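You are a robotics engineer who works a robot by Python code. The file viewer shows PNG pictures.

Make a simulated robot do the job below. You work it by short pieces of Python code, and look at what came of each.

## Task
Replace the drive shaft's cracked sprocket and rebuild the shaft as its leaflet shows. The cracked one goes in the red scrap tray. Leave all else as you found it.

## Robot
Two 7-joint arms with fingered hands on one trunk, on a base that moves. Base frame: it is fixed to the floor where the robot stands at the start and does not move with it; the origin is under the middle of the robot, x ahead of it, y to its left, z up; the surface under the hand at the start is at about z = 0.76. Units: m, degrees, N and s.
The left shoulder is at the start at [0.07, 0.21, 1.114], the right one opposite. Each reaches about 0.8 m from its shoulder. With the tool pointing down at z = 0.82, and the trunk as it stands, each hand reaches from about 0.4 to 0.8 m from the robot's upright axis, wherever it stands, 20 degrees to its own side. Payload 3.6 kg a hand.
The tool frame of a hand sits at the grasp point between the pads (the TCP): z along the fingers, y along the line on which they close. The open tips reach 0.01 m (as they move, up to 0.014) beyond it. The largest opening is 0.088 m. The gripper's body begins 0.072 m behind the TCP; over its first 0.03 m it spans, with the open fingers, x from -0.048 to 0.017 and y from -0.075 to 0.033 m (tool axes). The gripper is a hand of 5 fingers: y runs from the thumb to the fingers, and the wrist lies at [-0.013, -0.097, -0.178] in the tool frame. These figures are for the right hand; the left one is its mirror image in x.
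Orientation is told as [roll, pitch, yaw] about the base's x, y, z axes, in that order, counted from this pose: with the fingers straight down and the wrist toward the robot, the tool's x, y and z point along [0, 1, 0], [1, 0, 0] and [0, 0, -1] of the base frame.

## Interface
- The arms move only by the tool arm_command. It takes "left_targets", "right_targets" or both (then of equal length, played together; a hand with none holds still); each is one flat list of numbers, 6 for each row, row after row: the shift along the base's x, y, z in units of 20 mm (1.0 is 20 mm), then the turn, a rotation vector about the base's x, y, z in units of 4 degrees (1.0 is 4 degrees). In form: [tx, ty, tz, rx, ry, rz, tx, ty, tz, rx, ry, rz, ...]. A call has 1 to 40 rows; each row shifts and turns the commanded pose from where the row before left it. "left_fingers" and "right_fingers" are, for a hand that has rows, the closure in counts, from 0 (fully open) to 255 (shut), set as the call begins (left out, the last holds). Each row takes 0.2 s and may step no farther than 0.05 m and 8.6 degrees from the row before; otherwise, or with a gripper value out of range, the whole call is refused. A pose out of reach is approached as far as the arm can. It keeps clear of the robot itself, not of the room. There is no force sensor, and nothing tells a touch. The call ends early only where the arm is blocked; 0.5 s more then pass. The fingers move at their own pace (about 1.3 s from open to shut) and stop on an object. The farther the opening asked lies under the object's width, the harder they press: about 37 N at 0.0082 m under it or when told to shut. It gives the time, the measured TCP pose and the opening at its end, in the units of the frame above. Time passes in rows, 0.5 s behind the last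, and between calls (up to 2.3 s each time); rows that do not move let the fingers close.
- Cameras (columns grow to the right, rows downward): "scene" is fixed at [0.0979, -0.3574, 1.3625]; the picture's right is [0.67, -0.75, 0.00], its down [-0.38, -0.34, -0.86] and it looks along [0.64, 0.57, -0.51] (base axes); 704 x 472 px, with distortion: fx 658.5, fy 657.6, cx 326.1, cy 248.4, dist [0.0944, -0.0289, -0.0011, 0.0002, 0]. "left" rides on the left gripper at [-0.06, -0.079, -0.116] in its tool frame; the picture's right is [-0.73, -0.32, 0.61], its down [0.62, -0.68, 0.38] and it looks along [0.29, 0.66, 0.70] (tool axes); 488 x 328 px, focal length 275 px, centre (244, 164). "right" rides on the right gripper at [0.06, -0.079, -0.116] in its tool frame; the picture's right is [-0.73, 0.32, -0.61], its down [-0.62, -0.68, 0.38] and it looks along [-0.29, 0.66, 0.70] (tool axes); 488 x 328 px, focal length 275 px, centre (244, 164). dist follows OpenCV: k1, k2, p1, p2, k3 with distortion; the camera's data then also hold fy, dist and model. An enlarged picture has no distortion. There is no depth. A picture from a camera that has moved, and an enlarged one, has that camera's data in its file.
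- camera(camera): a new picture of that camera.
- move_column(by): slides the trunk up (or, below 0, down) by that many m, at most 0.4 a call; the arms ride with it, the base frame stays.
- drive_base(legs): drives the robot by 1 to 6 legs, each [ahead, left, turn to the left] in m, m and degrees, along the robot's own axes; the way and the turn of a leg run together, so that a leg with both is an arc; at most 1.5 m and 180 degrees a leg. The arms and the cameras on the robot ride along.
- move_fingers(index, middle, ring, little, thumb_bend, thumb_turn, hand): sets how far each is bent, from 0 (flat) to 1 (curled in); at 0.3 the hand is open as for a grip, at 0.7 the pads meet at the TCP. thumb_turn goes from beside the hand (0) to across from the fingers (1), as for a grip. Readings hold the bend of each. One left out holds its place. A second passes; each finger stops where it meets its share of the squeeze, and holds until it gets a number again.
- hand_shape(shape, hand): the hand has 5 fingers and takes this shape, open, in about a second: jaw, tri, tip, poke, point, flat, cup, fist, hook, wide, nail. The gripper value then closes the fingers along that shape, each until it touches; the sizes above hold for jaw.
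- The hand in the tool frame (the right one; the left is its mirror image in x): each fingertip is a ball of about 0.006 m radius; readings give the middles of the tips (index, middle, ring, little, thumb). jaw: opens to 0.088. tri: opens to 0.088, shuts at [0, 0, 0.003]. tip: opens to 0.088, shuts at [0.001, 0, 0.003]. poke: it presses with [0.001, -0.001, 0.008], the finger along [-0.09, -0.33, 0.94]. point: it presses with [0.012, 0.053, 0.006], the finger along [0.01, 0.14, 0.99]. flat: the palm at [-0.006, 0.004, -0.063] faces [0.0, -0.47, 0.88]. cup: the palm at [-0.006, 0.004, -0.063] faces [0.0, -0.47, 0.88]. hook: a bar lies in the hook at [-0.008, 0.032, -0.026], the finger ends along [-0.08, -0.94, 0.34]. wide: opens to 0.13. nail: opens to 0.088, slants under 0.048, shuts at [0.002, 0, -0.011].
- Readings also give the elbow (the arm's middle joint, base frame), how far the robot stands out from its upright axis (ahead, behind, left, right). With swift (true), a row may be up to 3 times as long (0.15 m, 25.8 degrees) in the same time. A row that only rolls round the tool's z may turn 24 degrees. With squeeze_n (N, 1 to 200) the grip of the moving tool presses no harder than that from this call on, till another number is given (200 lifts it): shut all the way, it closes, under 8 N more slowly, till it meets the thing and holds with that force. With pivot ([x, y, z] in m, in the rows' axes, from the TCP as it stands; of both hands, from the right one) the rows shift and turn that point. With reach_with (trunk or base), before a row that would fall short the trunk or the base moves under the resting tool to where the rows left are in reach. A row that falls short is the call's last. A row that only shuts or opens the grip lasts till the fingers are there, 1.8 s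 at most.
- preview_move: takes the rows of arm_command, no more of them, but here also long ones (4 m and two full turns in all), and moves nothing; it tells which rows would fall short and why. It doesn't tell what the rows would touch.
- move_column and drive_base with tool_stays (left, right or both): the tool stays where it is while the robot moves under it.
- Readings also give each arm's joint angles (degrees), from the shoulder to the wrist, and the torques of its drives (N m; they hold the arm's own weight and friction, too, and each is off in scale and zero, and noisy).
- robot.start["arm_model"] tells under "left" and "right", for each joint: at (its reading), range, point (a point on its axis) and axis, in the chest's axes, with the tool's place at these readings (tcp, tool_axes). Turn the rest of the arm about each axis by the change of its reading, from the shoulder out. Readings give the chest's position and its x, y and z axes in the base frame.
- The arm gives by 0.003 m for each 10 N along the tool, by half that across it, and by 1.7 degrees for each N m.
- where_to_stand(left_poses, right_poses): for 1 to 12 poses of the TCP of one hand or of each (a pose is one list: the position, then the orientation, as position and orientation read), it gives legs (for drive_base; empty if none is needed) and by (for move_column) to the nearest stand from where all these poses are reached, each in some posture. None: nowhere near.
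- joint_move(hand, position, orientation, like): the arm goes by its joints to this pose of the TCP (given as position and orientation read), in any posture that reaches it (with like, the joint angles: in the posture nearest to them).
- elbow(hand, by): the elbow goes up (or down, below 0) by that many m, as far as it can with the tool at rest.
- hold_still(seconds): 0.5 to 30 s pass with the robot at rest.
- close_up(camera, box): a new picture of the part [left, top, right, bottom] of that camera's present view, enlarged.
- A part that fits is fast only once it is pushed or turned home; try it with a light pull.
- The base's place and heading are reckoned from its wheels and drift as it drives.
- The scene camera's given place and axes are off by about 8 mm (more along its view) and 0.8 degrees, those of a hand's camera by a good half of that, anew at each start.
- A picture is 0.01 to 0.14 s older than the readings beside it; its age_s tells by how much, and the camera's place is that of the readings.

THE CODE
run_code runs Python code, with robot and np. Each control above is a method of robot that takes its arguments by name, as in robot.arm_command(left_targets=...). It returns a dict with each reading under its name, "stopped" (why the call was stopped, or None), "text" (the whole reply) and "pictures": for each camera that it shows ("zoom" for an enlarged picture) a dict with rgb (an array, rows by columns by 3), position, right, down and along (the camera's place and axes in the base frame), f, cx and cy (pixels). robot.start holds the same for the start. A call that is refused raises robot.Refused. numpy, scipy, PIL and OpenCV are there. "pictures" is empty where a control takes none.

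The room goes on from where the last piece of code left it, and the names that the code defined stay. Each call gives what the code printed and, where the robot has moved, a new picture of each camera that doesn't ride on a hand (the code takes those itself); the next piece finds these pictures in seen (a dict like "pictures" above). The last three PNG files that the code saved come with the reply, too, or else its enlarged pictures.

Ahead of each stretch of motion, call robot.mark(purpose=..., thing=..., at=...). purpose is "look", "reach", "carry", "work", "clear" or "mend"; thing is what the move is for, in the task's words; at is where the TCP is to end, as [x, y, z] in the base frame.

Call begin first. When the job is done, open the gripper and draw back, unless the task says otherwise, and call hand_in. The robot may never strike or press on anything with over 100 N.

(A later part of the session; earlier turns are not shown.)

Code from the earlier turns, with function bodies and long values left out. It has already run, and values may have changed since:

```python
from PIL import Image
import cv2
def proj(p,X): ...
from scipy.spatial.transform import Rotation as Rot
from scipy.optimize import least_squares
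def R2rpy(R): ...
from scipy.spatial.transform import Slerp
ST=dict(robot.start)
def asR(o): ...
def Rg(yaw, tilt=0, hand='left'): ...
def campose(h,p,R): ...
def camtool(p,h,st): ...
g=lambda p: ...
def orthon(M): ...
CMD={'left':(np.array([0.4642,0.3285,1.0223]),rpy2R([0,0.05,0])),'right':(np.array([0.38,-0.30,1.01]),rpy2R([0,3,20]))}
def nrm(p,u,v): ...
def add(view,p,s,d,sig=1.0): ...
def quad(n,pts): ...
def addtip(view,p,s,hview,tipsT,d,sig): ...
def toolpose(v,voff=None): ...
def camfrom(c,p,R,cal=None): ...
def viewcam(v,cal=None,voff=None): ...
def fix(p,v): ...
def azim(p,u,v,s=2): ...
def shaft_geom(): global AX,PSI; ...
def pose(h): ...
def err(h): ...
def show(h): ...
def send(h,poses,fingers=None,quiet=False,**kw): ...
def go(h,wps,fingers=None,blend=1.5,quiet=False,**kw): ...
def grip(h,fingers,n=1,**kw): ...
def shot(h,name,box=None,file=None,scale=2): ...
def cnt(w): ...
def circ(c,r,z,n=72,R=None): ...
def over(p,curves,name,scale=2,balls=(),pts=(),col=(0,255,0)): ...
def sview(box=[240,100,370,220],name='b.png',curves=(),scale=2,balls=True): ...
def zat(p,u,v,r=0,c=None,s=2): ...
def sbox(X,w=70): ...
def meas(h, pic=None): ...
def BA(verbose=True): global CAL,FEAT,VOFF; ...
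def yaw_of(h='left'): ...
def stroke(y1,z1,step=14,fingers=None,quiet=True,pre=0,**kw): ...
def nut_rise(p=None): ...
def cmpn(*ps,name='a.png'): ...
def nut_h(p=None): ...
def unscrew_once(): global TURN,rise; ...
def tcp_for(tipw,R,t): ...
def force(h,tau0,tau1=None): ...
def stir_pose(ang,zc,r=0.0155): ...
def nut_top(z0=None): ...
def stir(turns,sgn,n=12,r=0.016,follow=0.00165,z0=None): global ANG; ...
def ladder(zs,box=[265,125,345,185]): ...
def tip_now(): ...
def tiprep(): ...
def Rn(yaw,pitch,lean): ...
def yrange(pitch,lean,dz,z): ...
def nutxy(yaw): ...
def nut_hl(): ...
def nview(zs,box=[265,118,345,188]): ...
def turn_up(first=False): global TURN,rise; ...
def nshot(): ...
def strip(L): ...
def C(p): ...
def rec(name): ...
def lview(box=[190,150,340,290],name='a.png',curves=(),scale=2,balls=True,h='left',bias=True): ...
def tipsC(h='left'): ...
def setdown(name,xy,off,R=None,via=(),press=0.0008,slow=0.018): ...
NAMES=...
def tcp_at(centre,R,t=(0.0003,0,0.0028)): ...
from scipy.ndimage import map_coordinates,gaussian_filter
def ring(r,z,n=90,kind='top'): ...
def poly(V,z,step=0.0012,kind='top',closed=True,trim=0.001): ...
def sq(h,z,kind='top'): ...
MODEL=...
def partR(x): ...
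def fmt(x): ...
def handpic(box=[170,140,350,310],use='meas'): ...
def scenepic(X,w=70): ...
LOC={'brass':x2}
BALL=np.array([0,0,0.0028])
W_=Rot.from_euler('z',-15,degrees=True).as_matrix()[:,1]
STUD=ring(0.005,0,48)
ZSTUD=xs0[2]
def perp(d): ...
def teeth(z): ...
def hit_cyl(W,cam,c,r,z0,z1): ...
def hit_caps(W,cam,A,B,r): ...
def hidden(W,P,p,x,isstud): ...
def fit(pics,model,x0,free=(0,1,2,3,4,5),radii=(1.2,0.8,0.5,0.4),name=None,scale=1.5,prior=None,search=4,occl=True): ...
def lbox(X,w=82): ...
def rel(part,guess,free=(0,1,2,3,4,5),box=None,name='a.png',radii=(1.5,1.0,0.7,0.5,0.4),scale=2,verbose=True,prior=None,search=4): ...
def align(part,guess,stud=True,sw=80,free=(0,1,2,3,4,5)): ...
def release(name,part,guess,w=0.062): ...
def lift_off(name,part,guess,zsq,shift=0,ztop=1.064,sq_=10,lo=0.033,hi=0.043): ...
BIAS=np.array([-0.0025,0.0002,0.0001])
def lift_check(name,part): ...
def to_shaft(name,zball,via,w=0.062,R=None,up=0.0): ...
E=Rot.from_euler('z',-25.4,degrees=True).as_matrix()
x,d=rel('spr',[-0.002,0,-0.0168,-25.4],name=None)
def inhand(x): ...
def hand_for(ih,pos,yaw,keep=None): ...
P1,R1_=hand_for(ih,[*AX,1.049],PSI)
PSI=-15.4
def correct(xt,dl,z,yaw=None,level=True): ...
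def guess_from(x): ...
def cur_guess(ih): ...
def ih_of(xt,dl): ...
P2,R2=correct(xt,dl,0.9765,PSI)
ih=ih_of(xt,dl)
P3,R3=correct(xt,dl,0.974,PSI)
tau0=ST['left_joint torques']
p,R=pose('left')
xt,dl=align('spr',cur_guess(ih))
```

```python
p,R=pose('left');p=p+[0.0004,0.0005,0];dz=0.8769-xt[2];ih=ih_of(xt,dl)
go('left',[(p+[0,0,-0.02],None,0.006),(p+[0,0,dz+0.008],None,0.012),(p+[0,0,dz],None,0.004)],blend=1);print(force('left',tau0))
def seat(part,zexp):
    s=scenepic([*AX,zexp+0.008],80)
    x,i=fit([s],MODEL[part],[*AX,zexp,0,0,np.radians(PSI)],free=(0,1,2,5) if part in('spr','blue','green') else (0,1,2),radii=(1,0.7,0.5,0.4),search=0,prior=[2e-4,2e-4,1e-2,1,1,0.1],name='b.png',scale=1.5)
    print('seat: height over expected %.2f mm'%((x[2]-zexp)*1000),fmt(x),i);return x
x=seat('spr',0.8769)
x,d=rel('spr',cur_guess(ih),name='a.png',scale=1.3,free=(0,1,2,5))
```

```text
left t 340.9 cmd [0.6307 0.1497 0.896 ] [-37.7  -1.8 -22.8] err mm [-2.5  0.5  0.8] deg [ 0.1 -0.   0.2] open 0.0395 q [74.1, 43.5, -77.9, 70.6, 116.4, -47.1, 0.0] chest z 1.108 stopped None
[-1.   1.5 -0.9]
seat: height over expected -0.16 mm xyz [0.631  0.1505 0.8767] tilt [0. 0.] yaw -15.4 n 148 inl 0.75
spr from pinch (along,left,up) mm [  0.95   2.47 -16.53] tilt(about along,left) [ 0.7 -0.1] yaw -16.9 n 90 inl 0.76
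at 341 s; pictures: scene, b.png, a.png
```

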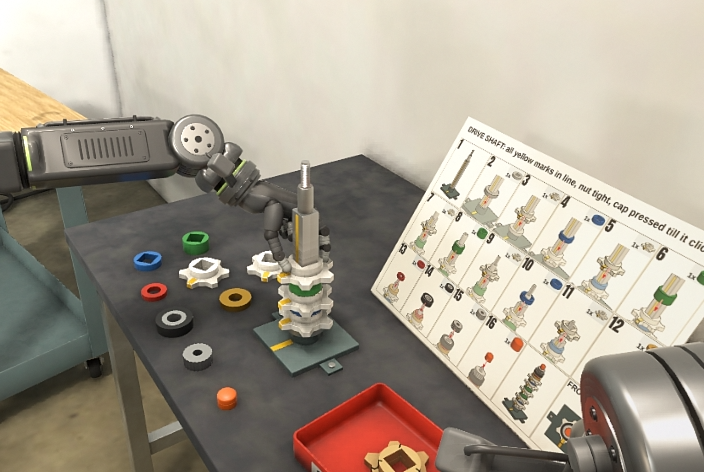

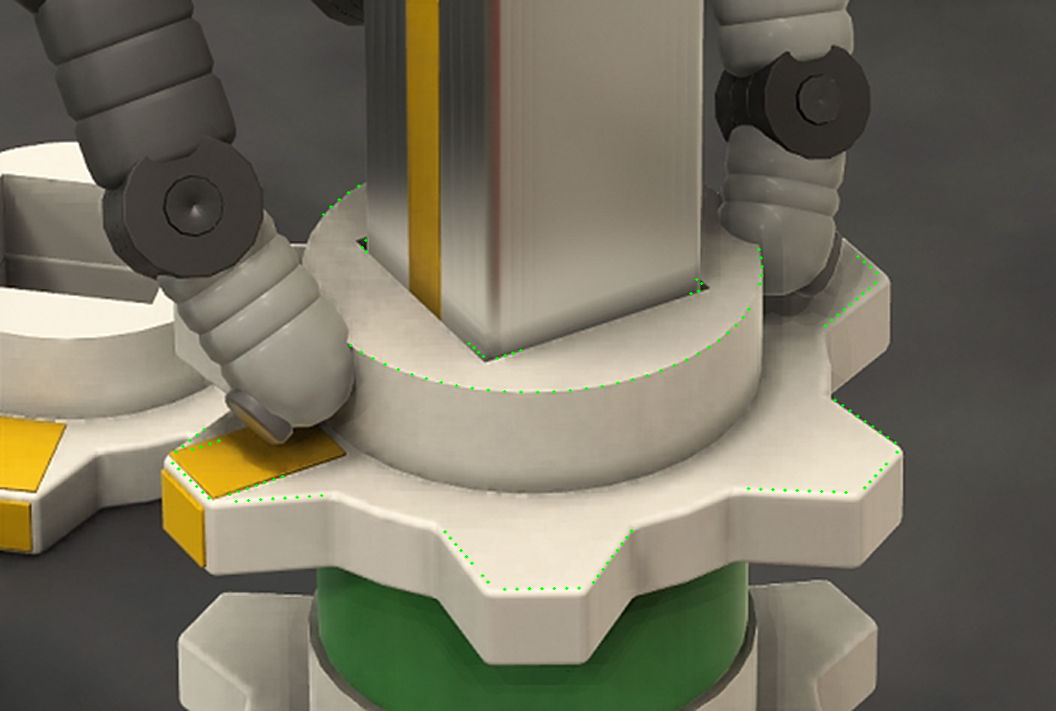

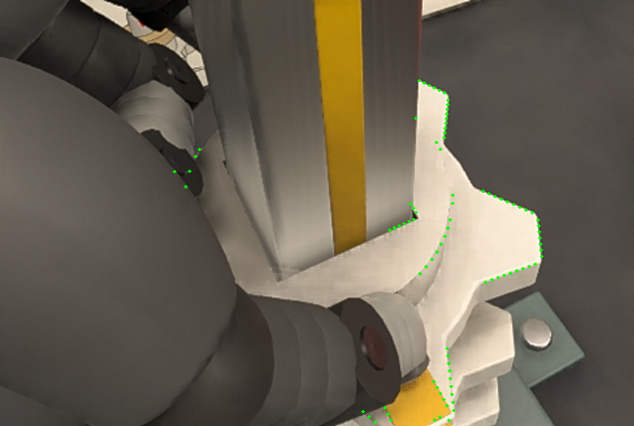

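```python
def leave(name,w=0.058):
    p,R=pose('left');robot.mark(purpose='clear',thing=NAMES[name],at=list((p+[0,0,0.03]+0.06*W_).round(3)))
    grip('left',cnt(w),quiet=True)
    Wd=Rot.from_euler('z',R2rpy(R)[2],degrees=True).as_matrix()[:,1]
    return [(p+[0,0,0.018]+0.002*Wd,None,0.012),(p+[0,0,0.03]+0.06*Wd,None,0.025)]
def grip_pose(name,h,lean=42,yaw=None,off=(-0.001,-0.0003)):
    x=LOC[name];yaw=np.degrees(x[5]) if yaw is None else yaw;R=Rg(yaw,lean);E=Rot.from_euler('z',yaw,degrees=True).as_matrix()
    return C(tcp_at(x[:3]+[0,0,h]-E@[off[0],off[1],0],R,BALL)),R
def approach(name,part,h,wps,lean=42,yaw=None,fingers=None):
    P,R=grip_pose(name,h,lean,yaw);robot.mark(purpose='reach',thing=NAMES[name],at=list((P+BIAS).round(3)))
    go('left',list(wps)+[(P+[0,0,0.06],R),(P+[0,0,0.018],R,0.02)],fingers=fingers)
    x,d=rel(part,guess_from(LOC[name])+[np.degrees(LOC[name][5])],name='a.png',scale=1.3,free=(0,1,2,5));print(fmt(x),'was',fmt(LOC[name]));return x
wps=leave('new')
x=approach('green','green',0.0175,wps+[([0.672,0.36,0.90],Rg(15,42))])
a=sview([255,205,355,345],scale=1.3,balls=False)
```

```text
left t 347.1 cmd [0.6854 0.4611 0.7974] [-42.    0.   35.3] err mm [-2.   1.2  0.1] deg [-0.1  0.   0.3] open 0.058 q [62.5, 51.9, -76.8, 43.2, 119.2, -23.0, 14.6] chest z 1.108 stopped None
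green from pinch (along,left,up) mm [ -1.51  -0.71 -35.85] tilt(about along,left) [0. 0.] yaw 35.2 n 160 inl 0.86
xyz [0.6832 0.4583 0.7596] tilt [0. 0.] yaw 35.2 was xyz [0.6834 0.4589 0.7599] tilt [-0.1  0.6] yaw 35.3
at 347 s; pictures: scene, a.png, b.png
```

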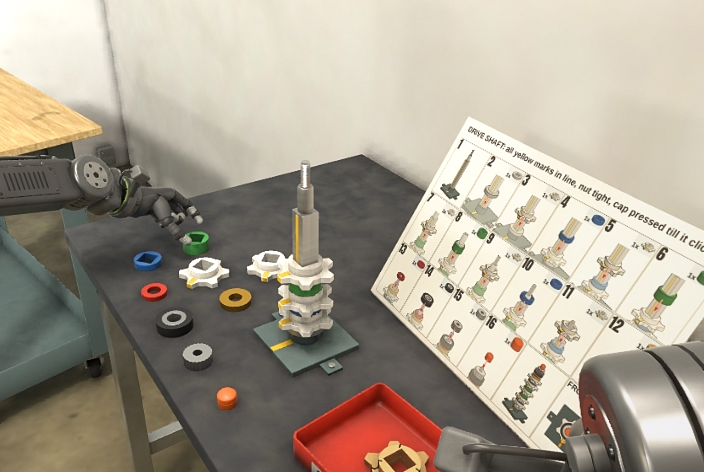

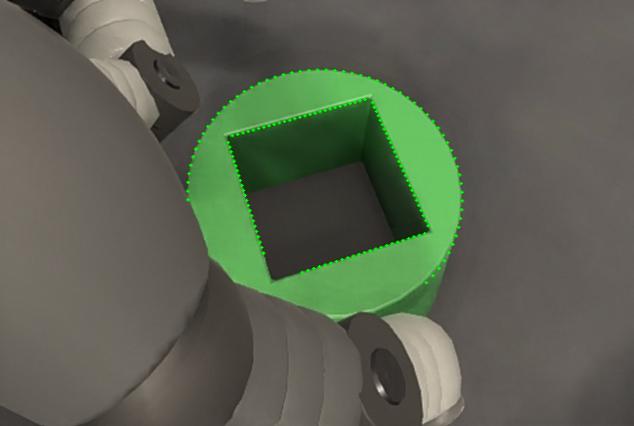

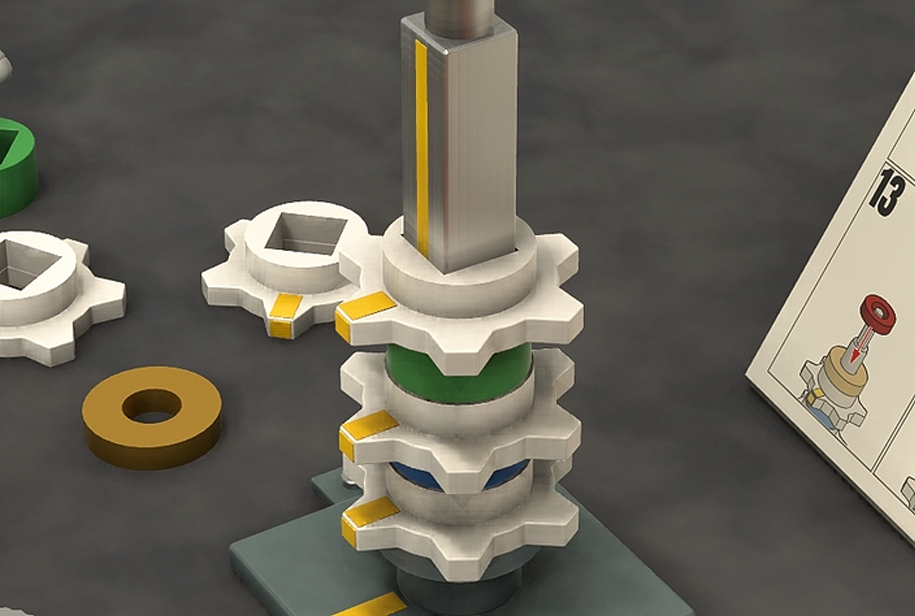

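```python
def pick(name,part,x,h,sq_=10,lo=0.033,hi=0.043,off=(-0.001,-0.0003)):
    p,R=pose('left');yw=R2rpy(R)[2];E=Rot.from_euler('z',yw,degrees=True).as_matrix()
    mid=p+BIAS+R@BALL;P=p+(x[:3]+[0,0,h]-E@[off[0],off[1],0])-mid
    go('left',[(P+[0,0,0.008],None,0.008),(P,None,0.006)],blend=0.8,quiet=True)
    grip('left',255,squeeze_n=sq_)
    x,d=rel(part,guess_from(x)+[np.degrees(x[5])],name='c.png',scale=1,free=(0,1,2,5))
    assert lo<ST['left_opening']<hi,'opening'
    return inhand(x)
def over_shaft(name,part,ih,via,zend,zb=1.049,yaw=None,keep=None):
    P1,R1=hand_for(ih,[*AX,zb],PSI if yaw is None else yaw,keep)
    robot.mark(purpose='carry',thing=NAMES[name],at=list((P1+BIAS+[0,0,zend-zb]).round(3)))
    p,R=pose('left');sl=Slerp([0,1],Rot.from_matrix([R,R1]))
    go('left',[(p+[0,0,0.045],None,0.022)]+[([v[0],v[1],v[2] if v[2] else P1[2]+0.003],sl(v[3]).as_matrix()) for v in via]+[(P1+[0,0,0.003],R1),(P1,None,0.01)])
    return align(part,cur_guess(ih),stud=False)
ih=pick('green','green',x,0.0175)
xt,dl=over_shaft('green','green',ih,[(0.675,0.40,0.95,0.3),(0.645,0.235,None,0.85)],0.8969)
```

```text
left t 350.2 cmd [0.6852 0.4604 0.779 ] [-42.   -0.   35.3] err mm [-2.1  0.3 -0.7] deg [-0.1  0.   0.3] open 0.0385 q [59.6, 49.2, -73.0, 39.1, 121.4, -23.3, 9.1] chest z 1.108 stopped None
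green from pinch (along,left,up) mm [ -1.75   0.92 -16.55] tilt(about along,left) [0. 0.] yaw 37.2 n 157 inl 0.83
left t 354.4 cmd [0.6355 0.1505 1.0675] [-42.   -0.  -17.3] err mm [-1.1 -0.8 -0.1] deg [-0.2 -0.   0.3] open 0.0384 q [91.5, 44.0, -76.2, 71.2, 115.9, -58.8, 19.6] chest z 1.1096 stopped None
green from pinch (along,left,up) mm [ -1.59   0.26 -16.86] tilt(about along,left) [-1.6  0.9] yaw -13.5 n 160 inl 0.74
 scene says [ 1.54 -1.84 -0.29] yaw -14.7 n 127 inl 0.61
 hand off [ 1.51 -1.8  -0.28] resid 0.9 PART FROM AXIS mm [ 1.46 -2.48] z 1.0484 readings [ 1.5 -1.1  0.1]
at 354 s; pictures: scene, c.png, a.png
```

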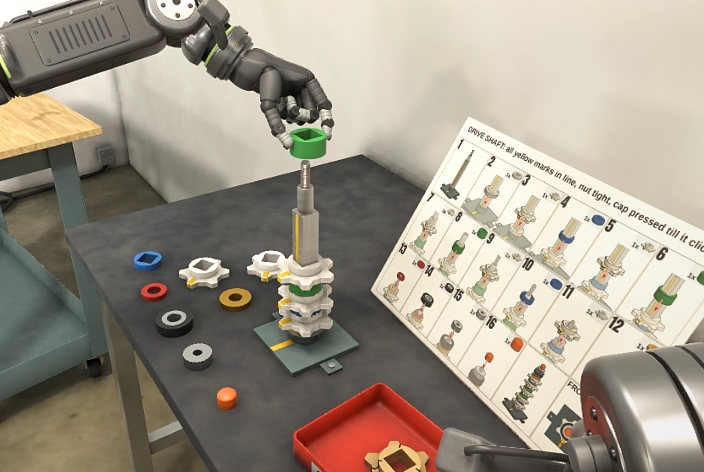

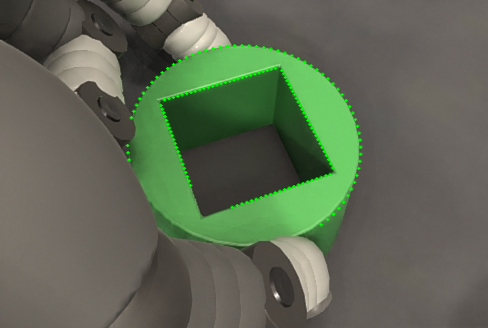

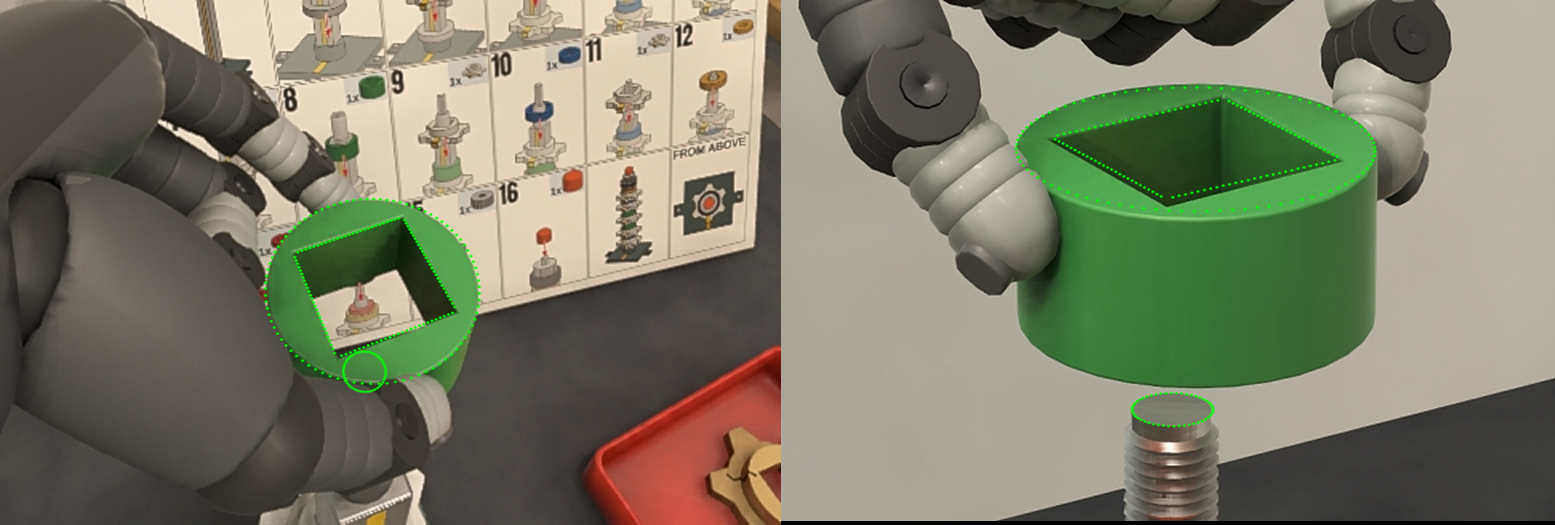

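```python
def sides(r,z0,z1): return ('sides',r,z0,z1)
def spacer(H): return ring(0.02185,H-0.00015)+sq(0.01285,H-0.00015)+ring(0.0219,0.0001,90,'front')
MODEL['green']=spacer(0.0231);MODEL['blue']=spacer(0.0121)
CYL=dict(green=(0.022,0.002,0.021),blue=(0.022,0.0015,0.0105),brass=(0.024,0.001,0.009),red=(0.019,0.001,0.007),bearing=(0.026,0.001,0.015),nut=(0.0193,0.001,0.015),cap=(0.012,0.001,0.014),spr=(0.023,0.011,0.019))
def edges(p,im,x,P,T,N,K,rad):
    R=partR(x);W=x[:3]+P@R.T;v=p['position']-W;vh=v/np.linalg.norm(v[:,:2],axis=1)[:,None];f=((N@R.T)*vh).sum(1)
    ok=((K=='top')|((K=='front')&(f>0.15)))&~hidden(W,P,p,x,False)
    uv=proj(p,W);t=proj(p,W+1e-4*T@R.T)-uv;t/=np.linalg.norm(t,axis=1)[:,None];n=np.c_[t[:,1],-t[:,0]]
    H,Wd=im.shape[:2];ok&=(uv[:,0]>3)&(uv[:,0]<Wd-3)&(uv[:,1]>3)&(uv[:,1]<H-3);pxmm=p['f']/np.mean(-v@p['along'])/1000
    s=np.arange(-np.ceil(rad*pxmm*2)-2,np.ceil(rad*pxmm*2)+2.1)*0.5;prof=0
    for dt in(-1.5,0,1.5):
        Q=uv[:,None]+s[None,:,None]*n[:,None]+dt*t[:,None]-0.5
        prof=prof+np.stack([map_coordinates(im[...,c],[Q[...,1],Q[...,0]],order=1,mode='nearest') for c in range(3)],-1)/3
    g=np.linalg.norm(prof[:,2:]-prof[:,:-2],axis=-1);s1=s[1:-1]
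    gw=np.minimum(g,8+0.3*g)*np.exp(-0.5*(s1/(rad*pxmm))**2);gw[:,0]=gw[:,-1]=0
    gw[:,1:-1]*=(g[:,1:-1]>=g[:,2:])&(g[:,1:-1]>=g[:,:-2])
    j=np.clip(gw.argmax(1),1,len(s1)-2);I=np.arange(len(P));a_,b_,c_=g[I,j-1],g[I,j],g[I,j+1]
    off=s1[j]+0.25*np.clip((a_-c_)/(a_-2*b_+c_-1e-9),-2,2);ok&=(gw[I,j]>0.5)&(b_>0.9)
    return P[ok],(uv+off[:,None]*n)[ok],n[ok],pxmm
def align(part,guess,stud=True,sw=80,free=(0,1,2,3,4,5),search=4):
    sqr=part in('spr','blue','green')
    x,d=rel(part,guess,name=None,free=free,search=search,verbose=False)
    A=[np.eye(3)/0.002];b=[np.zeros(3)];L=[]
    if stud:
        p=lview(lbox([*AX,ZSTUD]),name=None)
        xs,i=fit([p],STUD,[*AX,ZSTUD,0,0,0],free=(0,1),radii=(0.4,0.3,0.2),name='c.png',scale=1);e=np.r_[AX,ZSTUD]-xs[:3]
        M=perp(xs[:3]-p['position']);A+=[M/0.00015];b+=[M@e/0.00015];print(' stud says hand off',(M@e*1000).round(2),i)
    s=scenepic(x[:3]+[0,0,0.008],sw)
    x2,i=fit([s],MODEL[part],x,free=(0,1,5) if sqr else (0,1),radii=(1,0.7,0.5,0.4),search=3.5);e=x2[:3]-x[:3]
    M=perp(x2[:3]-s['position']);dl=np.linalg.lstsq(np.vstack(A+[M/0.0003]),np.concatenate(b+[M@e/0.0003]),rcond=None)[0]
    A=np.vstack(A);b=np.concatenate(b);xt=x.copy();xt[:3]+=dl
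    q=lview(lbox(x[:3]+[0,0,0.012],210 if part=='spr' else 170),name=None);q0=q['position'].copy()
    ims=[gaussian_filter(np.asarray(p['rgb']).astype(np.float32)**0.8,(1,1,0)) for p in(q,s)]
    m=MODEL[part];P=np.vstack([k[0] for k in m]);T=np.vstack([k[1] for k in m]);N=np.vstack([k[2] for k in m]);K=np.concatenate([[k[3]]*len(k[0]) for k in m])
    fr=[f for f in free if sqr or f!=5]
    for rad in(1.2,0.9,0.6,0.45,0.35):
        q['position']=q0+dl;D=[]
        for p,im in zip((q,s),ims):
            r_,z0,z1=CYL[part];v=partR(xt).T@(p['position']-xt[:3]);an=np.arctan2(v[1],v[0]);da=np.arccos(r_/np.hypot(v[0],v[1]));zs=np.arange(z0,z1,0.0007)
            Ps=np.vstack([np.c_[np.full(len(zs),r_*np.cos(an+k*da)),np.full(len(zs),r_*np.sin(an+k*da)),zs] for k in(-1,1)]);Ts=np.tile([0,0,1.],(len(Ps),1))
            D.append(edges(p,im,xt,np.vstack([P,Ps]),np.vstack([T,Ts]),np.vstack([N,Ts]),np.r_[K,['top']*len(Ps)],rad))
        fs=max(rad/4,0.1)
        def res(y,raw=False):
            z=xt.copy();z[fr]=y[3:];R=partR(z);r=[]
            for k,(p,(Pk,e,n,pm)) in enumerate(zip((q,s),D)):
                if k==0:p=dict(p,position=q0+y[:3])
                r.append(((proj(p,z[:3]+Pk@R.T)-e)*n).sum(1)/pm)
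            if raw:return r
            r=np.concatenate(r);return np.r_[np.sign(r)*fs*np.sqrt(np.log1p((r/fs)**2)),(A@y[:3]-b)*0.4]
        sol=least_squares(res,np.r_[dl,xt[fr]],x_scale=np.r_[[1e-3]*3,np.array([1e-3]*3+[0.03]*3)[fr]]);dl=sol.x[:3];xt[fr]=sol.x[3:]
    r=res(sol.x,True);q['position']=q0+dl
    mid=CMD['left'][0]+BIAS+dl+CMD['left'][1]@BALL;E=Rot.from_euler('z',R2rpy(CMD['left'][1])[2],degrees=True).as_matrix()
    print(part,'in pinch',(E.T@(xt[:3]-mid)*1000).round(1),'hand off',(dl*1000).round(1),'readings',((meas('left')[0]-CMD['left'][0]-BIAS)*1000).round(1),'inl',[(len(k),round(float(np.mean(abs(k)<0.2)),2)) for k in r])
    print(' PART FROM AXIS mm',((xt[:2]-AX)*1000).round(2),'z %.4f'%xt[2],'tilt',np.degrees(xt[3:5]).round(1),'yaw %.1f'%np.degrees(xt[5]))
    for pic,sc,Dk in((q,1.5,D[0]),(s,1.05,D[1])):
        im=cv2.resize(np.asarray(pic['rgb']).astype(np.uint8),None,fx=sc,fy=sc,interpolation=cv2.INTER_CUBIC)
        for u in proj(pic,np.vstack([xt[:3]+Dk[0]@partR(xt).T,STUD[0][0]+np.r_[AX,ZSTUD]])):cv2.circle(im,tuple(int(round(k*16)) for k in(u*sc-0.5)),12,(255,0,255) if part=='green' else (0,255,0),-1,cv2.LINE_AA,4)
        L.append(im)
    h=max(i.shape[0] for i in L);Image.fromarray(np.hstack([np.pad(i,((0,h-i.shape[0]),(0,0),(0,0))) for i in L])).save('a.png')
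    return xt,dl
xt,dl=align('green',cur_guess(ih),stud=False)
```

```text
green in pinch [ -0.3   0.5 -18.5] hand off [ 1.4 -0.7  0.7] readings [ 1.5 -1.1  0.1] inl [(192, 0.83), (209, 0.99)]
 PART FROM AXIS mm [ 2.66 -1.52] z 1.0478 tilt [-0.2 -0.4] yaw -12.9
at 354 s; pictures: a.png
```

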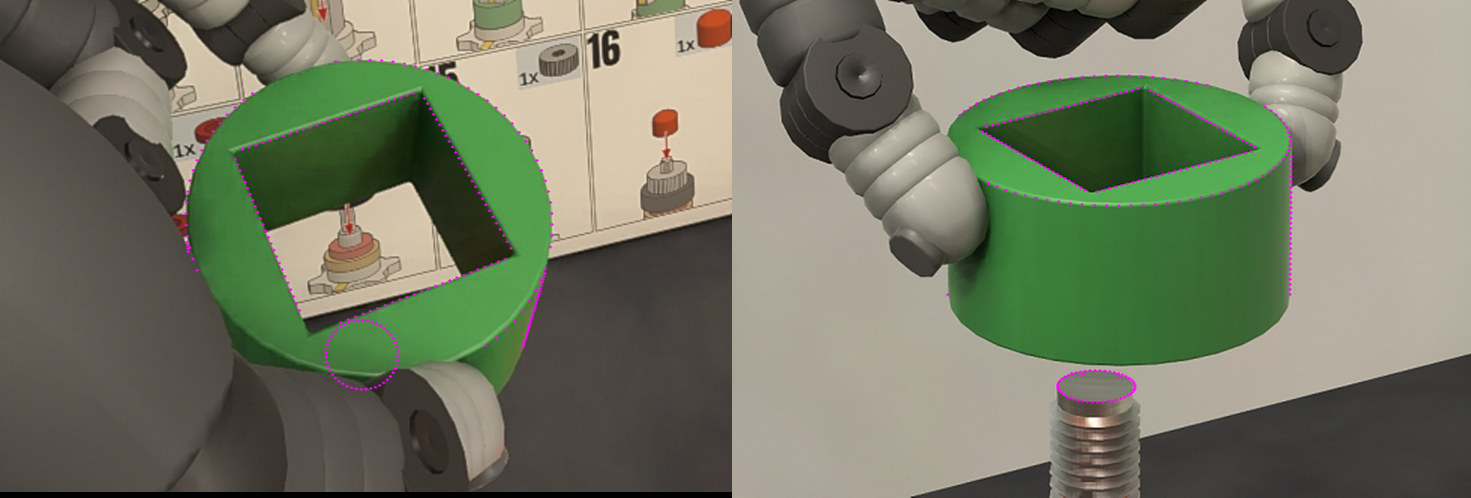

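```python
s=scenepic(xt[:3]+[0,0,0.008],80)
xb,i=fit([s],ring(0.0219,0.0001,90,'front'),xt,free=(2,),radii=(2,1,0.5),search=0);print((xb[2]-xt[2])*1000,i)
Hg=0.0231-(xb[2]-xt[2]);print(Hg)
MODEL['green']=spacer(Hg);CYL['green']=(0.022,0.002,0.020)
g=cur_guess(ih_of(xb,dl));xt,dl=align('green',g,stud=False)
```

```text
1.3750517231070347 n 39 inl 1.00
0.021724948276892964
green in pinch [ -0.3   0.5 -17.1] hand off [ 1.6 -0.5  0.6] readings [ 1.5 -1.1  0.1] inl [(189, 0.84), (241, 1.0)]
 PART FROM AXIS mm [ 2.9 -1.3] z 1.0490 tilt [-0.2 -0.4] yaw -12.9
at 354 s; pictures: a.png
```

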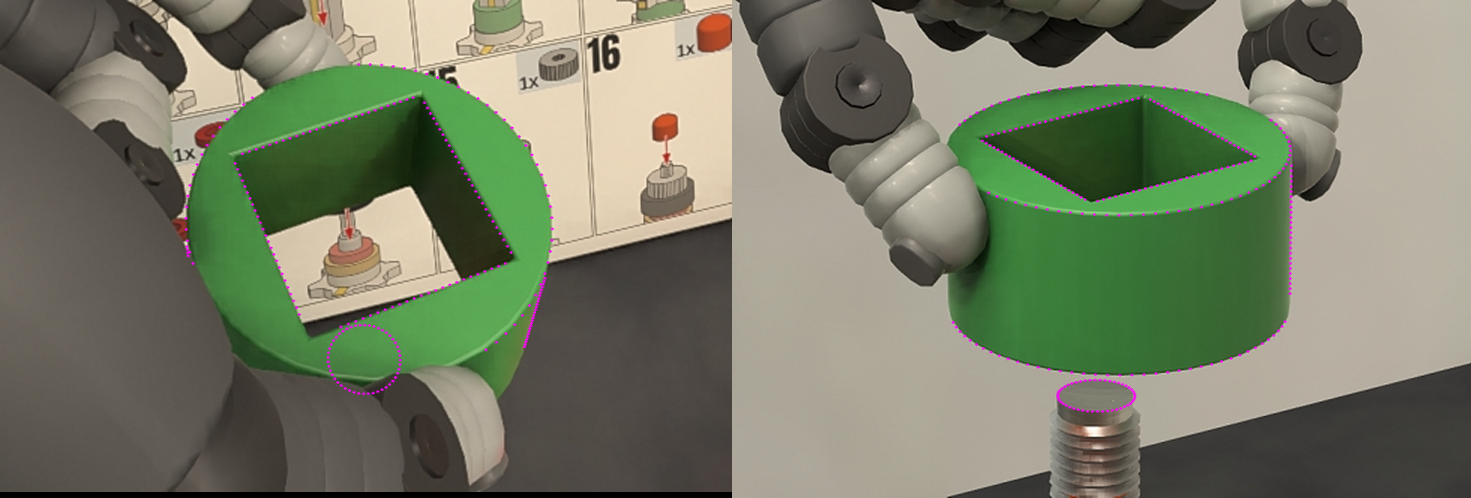

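```python
PSI=-15.3
def to_square(part,xt,dl):
    ih=ih_of(xt,dl);P2,R2=correct(xt,dl,0.9765,PSI)
    go('left',[(np.r_[P2[:2],P2[2]+0.055],R2,0.01,3),(P2+[0,0,0.035],None,0.012),(P2,None,0.008)],blend=1)
    return align(part,cur_guess(ih))
def onto_square(part,xt,dl):
    global tau0
    ih=ih_of(xt,dl);P3,R3=correct(xt,dl,0.974,PSI);tau0=ST['left_joint torques']
    go('left',[(P3+[0,0,0.0015],R3,0.002,1),(P3+[0,0,-0.008],None,0.003)],blend=0.8);print('force',force('left',tau0))
    return align(part,cur_guess(ih))
def slide_home(part,xt,dl,zseat):
    assert xt[2]<0.9685 and np.linalg.norm(xt[:2]-AX)<0.0013
    p,R=pose('left');p=p+np.r_[(AX-xt[:2])*0.8,0];dz=zseat-xt[2]
    wp=[(p+[0,0,-0.02],None,0.006),(p+[0,0,dz+0.008],None,0.012)] if dz<-0.035 else []
    go('left',wp+[(p+[0,0,dz],None,0.004)],blend=1);print('force',force('left',tau0))
    return seat(part,zseat)
xt,dl=to_square('green',xt,dl)
```

```text
left t 356.6 cmd [0.6328 0.1517 0.995 ] [-41.9   0.4 -19.7] err mm [-1.3  0.1  0.1] deg [0.2 0.1 0.3] open 0.0384 q [82.8, 44.5, -75.9, 71.6, 116.5, -54.7, 12.0] chest z 1.1125 stopped None
 stud says hand off [ 1.44 -0.16  1.07] n 48 inl 1.00
green in pinch [ -0.4   0.5 -17.3] hand off [ 1.8 -0.5  0.6] readings [ 1.1 -0.3  0.2] inl [(148, 0.79), (197, 1.0)]
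 PART FROM AXIS mm [0.14 0.01] z 0.9764 tilt [ 0.2 -0. ] yaw -15.1
at 357 s; pictures: scene, c.png, a.png
```

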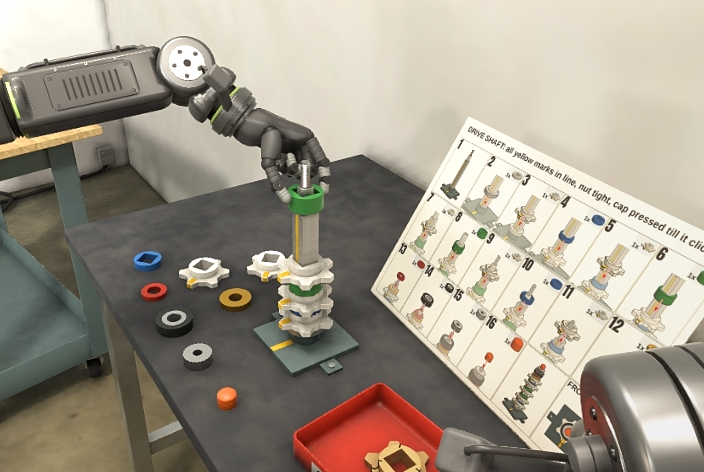

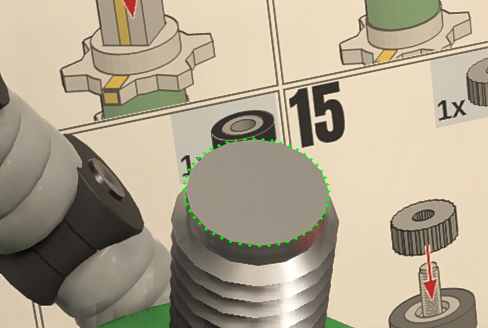

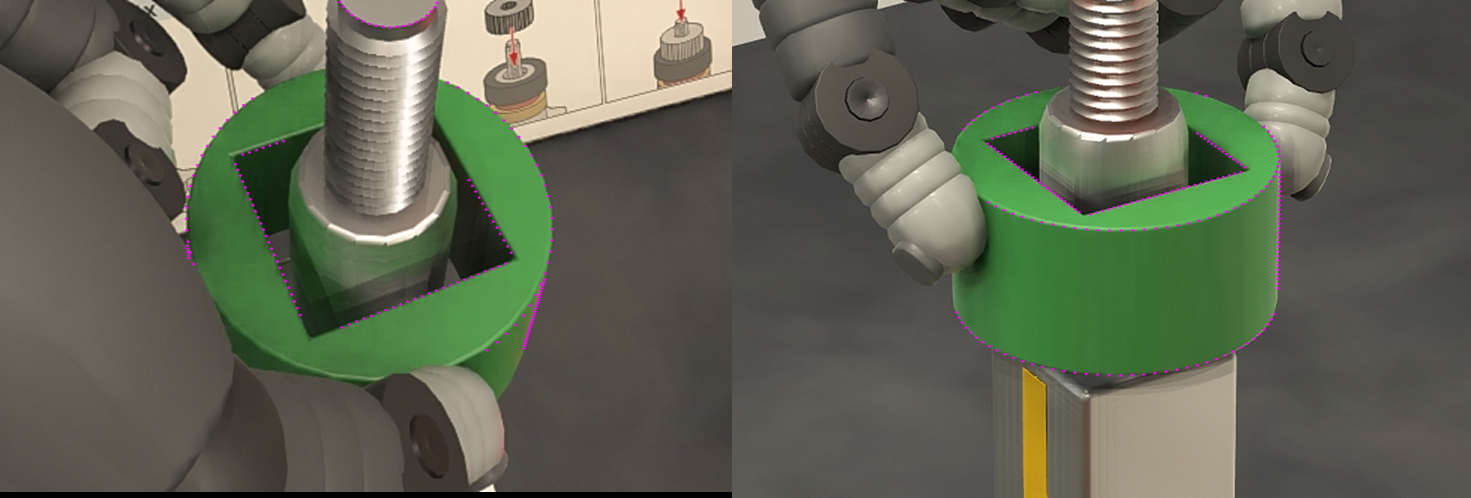

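```python
xt,dl=onto_square('green',xt,dl)
x=slide_home('green',xt,dl,0.8974)
```

```text
left t 357.9 cmd [0.6327 0.1518 0.9846] [-42.1   0.4 -19.9] err mm [-1.8 -0.8 -0.8] deg [ 0.1 -0.3  0. ] open 0.0384 q [81.2, 44.5, -75.3, 71.5, 116.9, -54.1, 10.3] chest z 1.1125 stopped None
force [-0.9  0.4  0.1]
 stud says hand off [ 0.9  -0.02  0.72] n 48 inl 0.98
green in pinch [ -0.2   0.5 -17.2] hand off [ 1.2 -0.3  0.3] readings [ 0.4 -0.9 -0.8] inl [(141, 0.77), (198, 0.99)]
 PART FROM AXIS mm [-0.39  0.13] z 0.9658 tilt [-0.  -0.4] yaw -15.2
left t 360.4 cmd [0.633  0.1516 0.9162] [-42.1   0.4 -19.9] err mm [-3.1 -0.  -0.3] deg [ 0.1 -0.3  0. ] open 0.0383 q [75.4, 43.6, -77.3, 69.5, 119.1, -48.8, 3.6] chest z 1.1083 stopped None
force [-1.4  1.2  1. ]
seat: height over expected 0.18 mm xyz [0.6312 0.1504 0.8976] tilt [0. 0.] yaw -15.7 n 105 inl 0.92
at 360 s; pictures: scene, c.png, a.png, b.png
```

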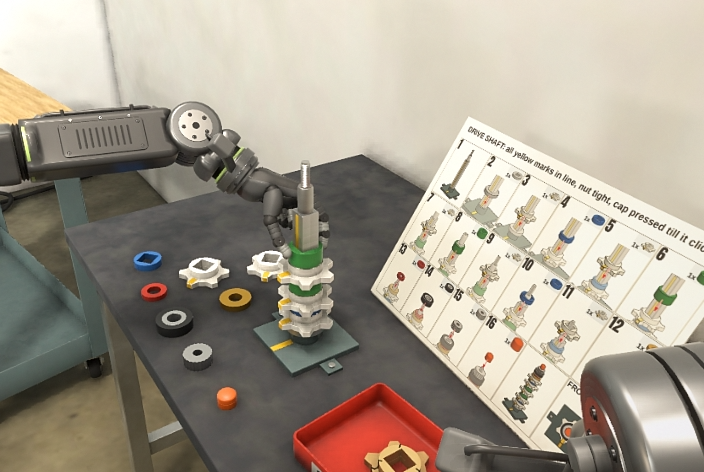

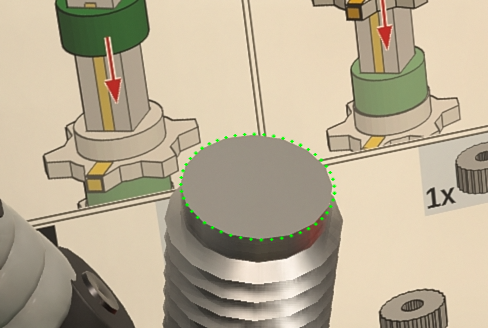

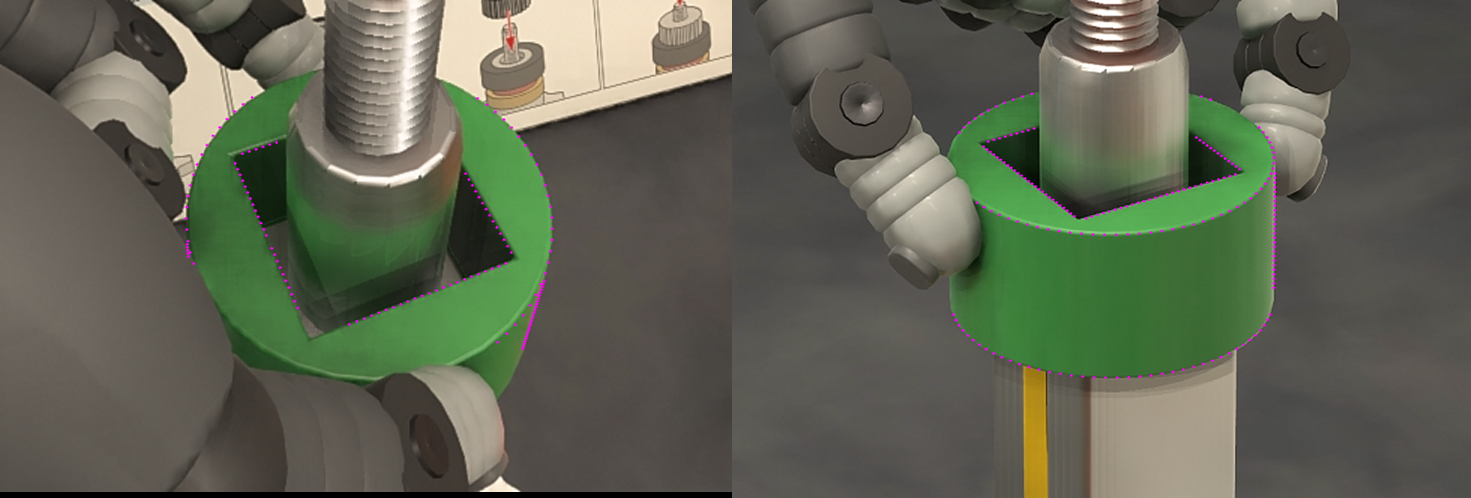

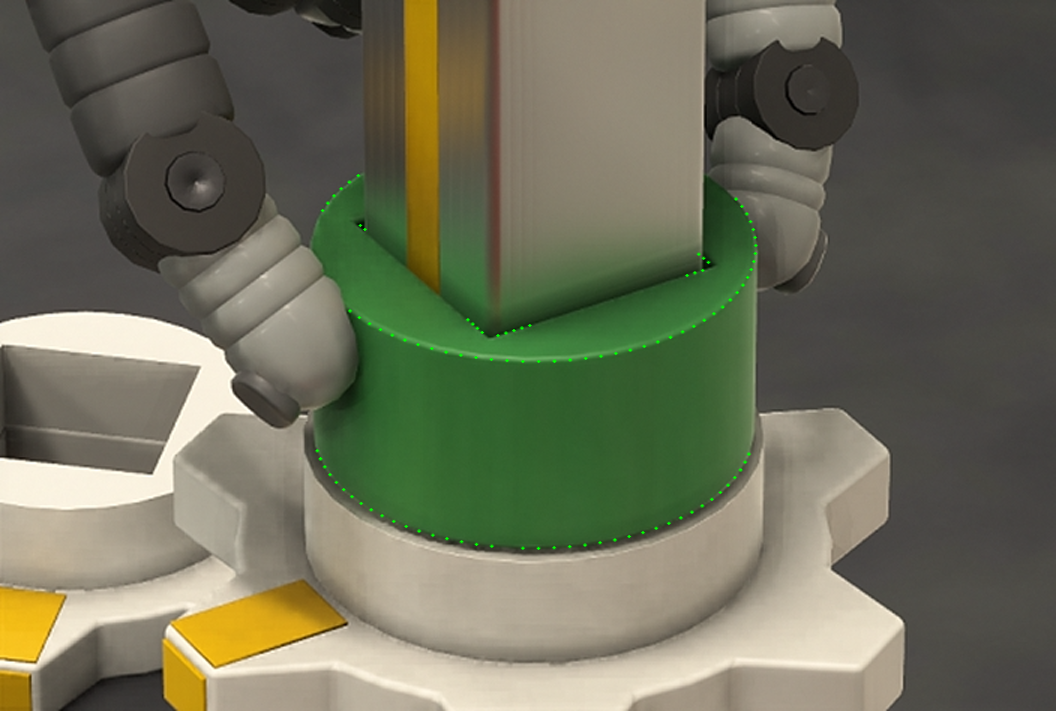

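```python
wps=leave('green')
x=approach('s9','spr',0.0168,wps+[([0.705,0.29,0.90],Rg(18,42))])
xg=seat('green',0.8974)
```

```text
left t 366.3 cmd [0.7283 0.3225 0.798 ] [-42.    0.   31.3] err mm [-2.3 -1.3 -0.1] deg [-0.3  0.3  0.1] open 0.0577 q [70.8, 42.6, -92.9, 51.2, 92.4, -15.1, 52.3] chest z 1.1105 stopped None
spr from pinch (along,left,up) mm [  0.23  -0.66 -34.28] tilt(about along,left) [0. 0.] yaw 31.4 n 236 inl 0.81
xyz [0.7273 0.3207 0.7618] tilt [0. 0.] yaw 31.4 was xyz [0.7261 0.3203 0.7612] tilt [0.2 0.2] yaw 31.3
seat: height over expected -0.42 mm xyz [0.631  0.1503 0.897 ] tilt [0. 0.] yaw -14.9 n 120 inl 0.89
at 366 s; pictures: scene, a.png, b.png
```

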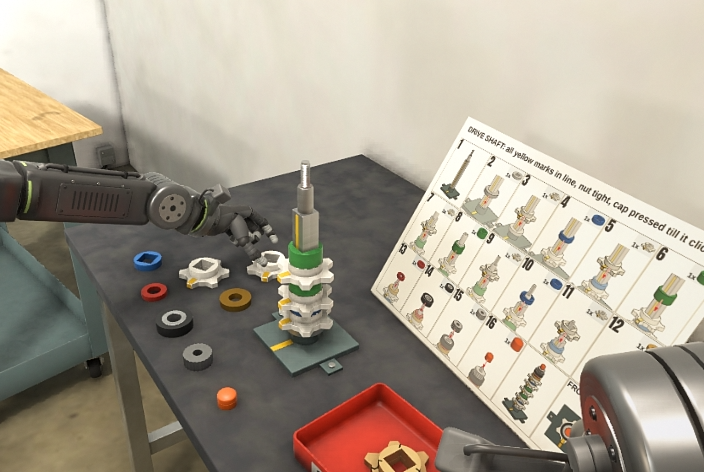

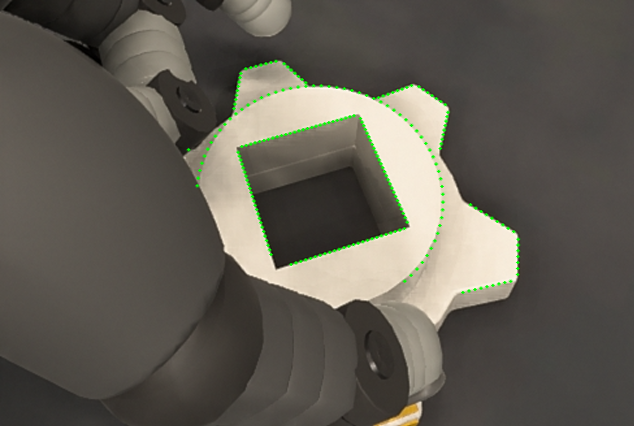

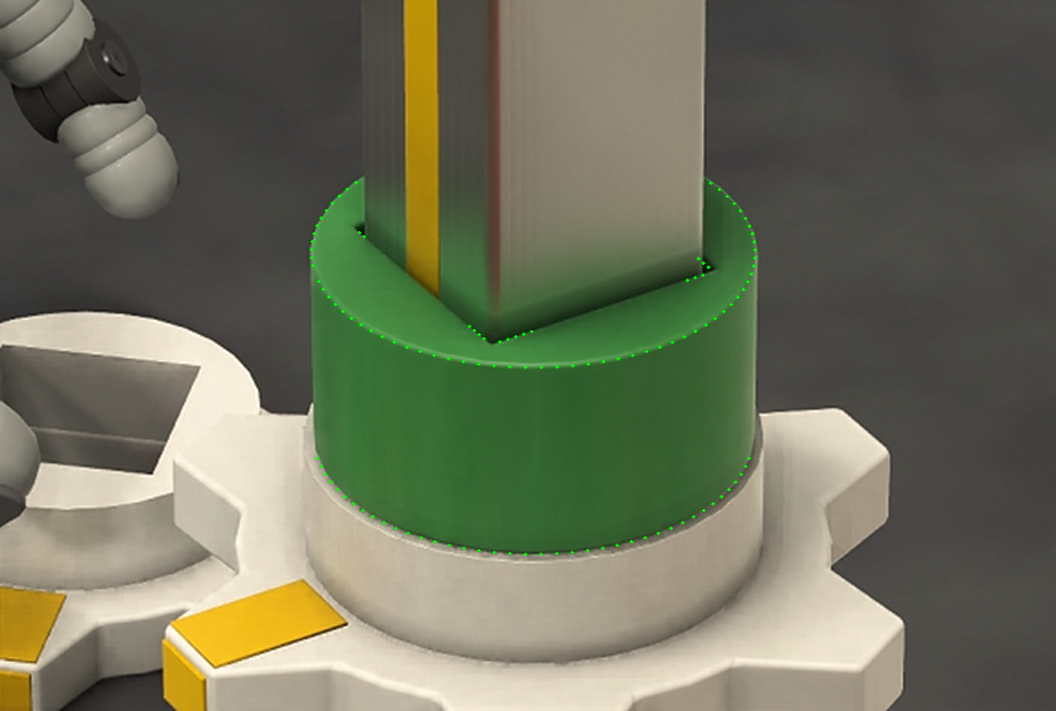

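```python
ih=pick('s9','spr',x,0.0168,off=(-0.001,-0.0006))
xt,dl=over_shaft('s9','spr',ih,[(0.715,0.31,0.95,0.25),(0.665,0.225,None,0.8)],0.9202,zb=1.050)
```

```text
left t 369.2 cmd [0.7294 0.3231 0.7805] [-42.    0.   31.3] err mm [-1.9 -0.1 -0.1] deg [-0.3  0.3  0.1] open 0.0382 q [67.4, 40.3, -88.6, 46.7, 97.4, -15.2, 43.8] chest z 1.1105 stopped None
spr from pinch (along,left,up) mm [ -1.39  -2.3  -17.28] tilt(about along,left) [0. 0.] yaw 30.9 n 223 inl 0.83
left t 372.5 cmd [0.636  0.1538 1.0693] [-42.    0.  -14.9] err mm [-3.   0.9 -1.5] deg [ 0.2 -0.1 -0.1] open 0.038 q [93.4, 45.8, -79.9, 73.5, 116.3, -56.0, 21.8] chest z 1.1124 stopped None
spr in pinch [ -1.1  -2.7 -17.5] hand off [-0.6  0.   0.4] readings [-0.3  0.8 -0.8] inl [(243, 0.72), (281, 0.82)]
 PART FROM AXIS mm [-0.39 -0.44] z 1.0501 tilt [ 0.7 -0.1] yaw -15.1
at 373 s; pictures: scene, c.png, a.png
```

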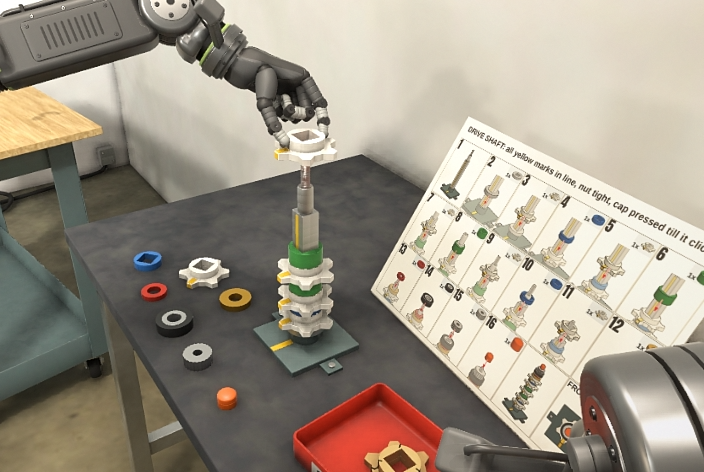

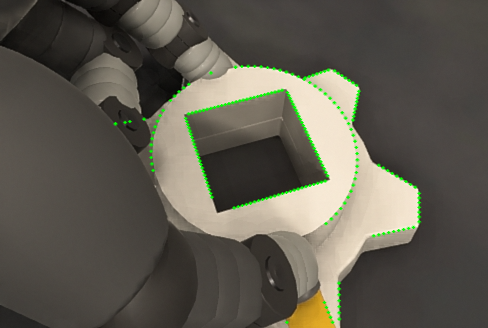

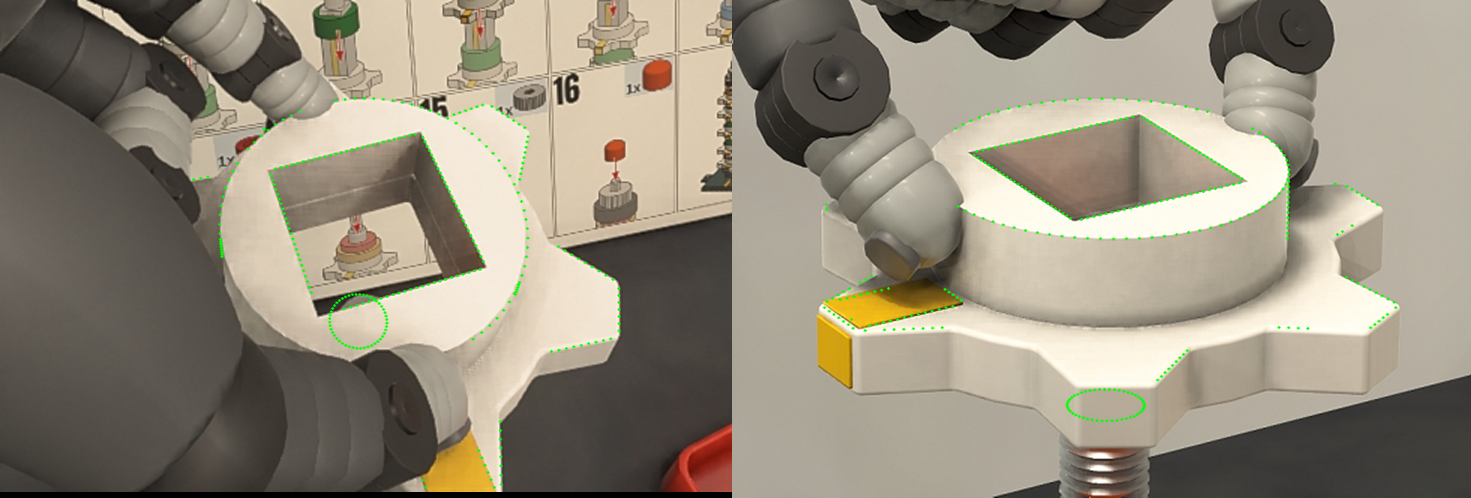

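```python
import inspect
xt,dl=to_square('spr',xt,dl)
```

```text
left t 374.8 cmd [0.6364 0.1545 0.9956] [-42.7  -0.1 -15. ] err mm [-2.3 -1.5 -0.2] deg [ 0.1 -0.   0.2] open 0.038 q [84.2, 46.8, -79.0, 75.4, 115.2, -49.4, 17.6] chest z 1.1124 stopped None
 stud says hand off [ 0.61 -0.81  0.93] n 47 inl 1.00
spr in pinch [ -0.7  -3.2 -18.4] hand off [ 0.7 -0.9  0.8] readings [-0.8 -1.4  0.1] inl [(200, 0.77), (230, 0.77)]
 PART FROM AXIS mm [ 1.52 -1.31] z 0.9761 tilt [-0.8  0.3] yaw -15.5
at 375 s; pictures: scene, c.png, a.png
```

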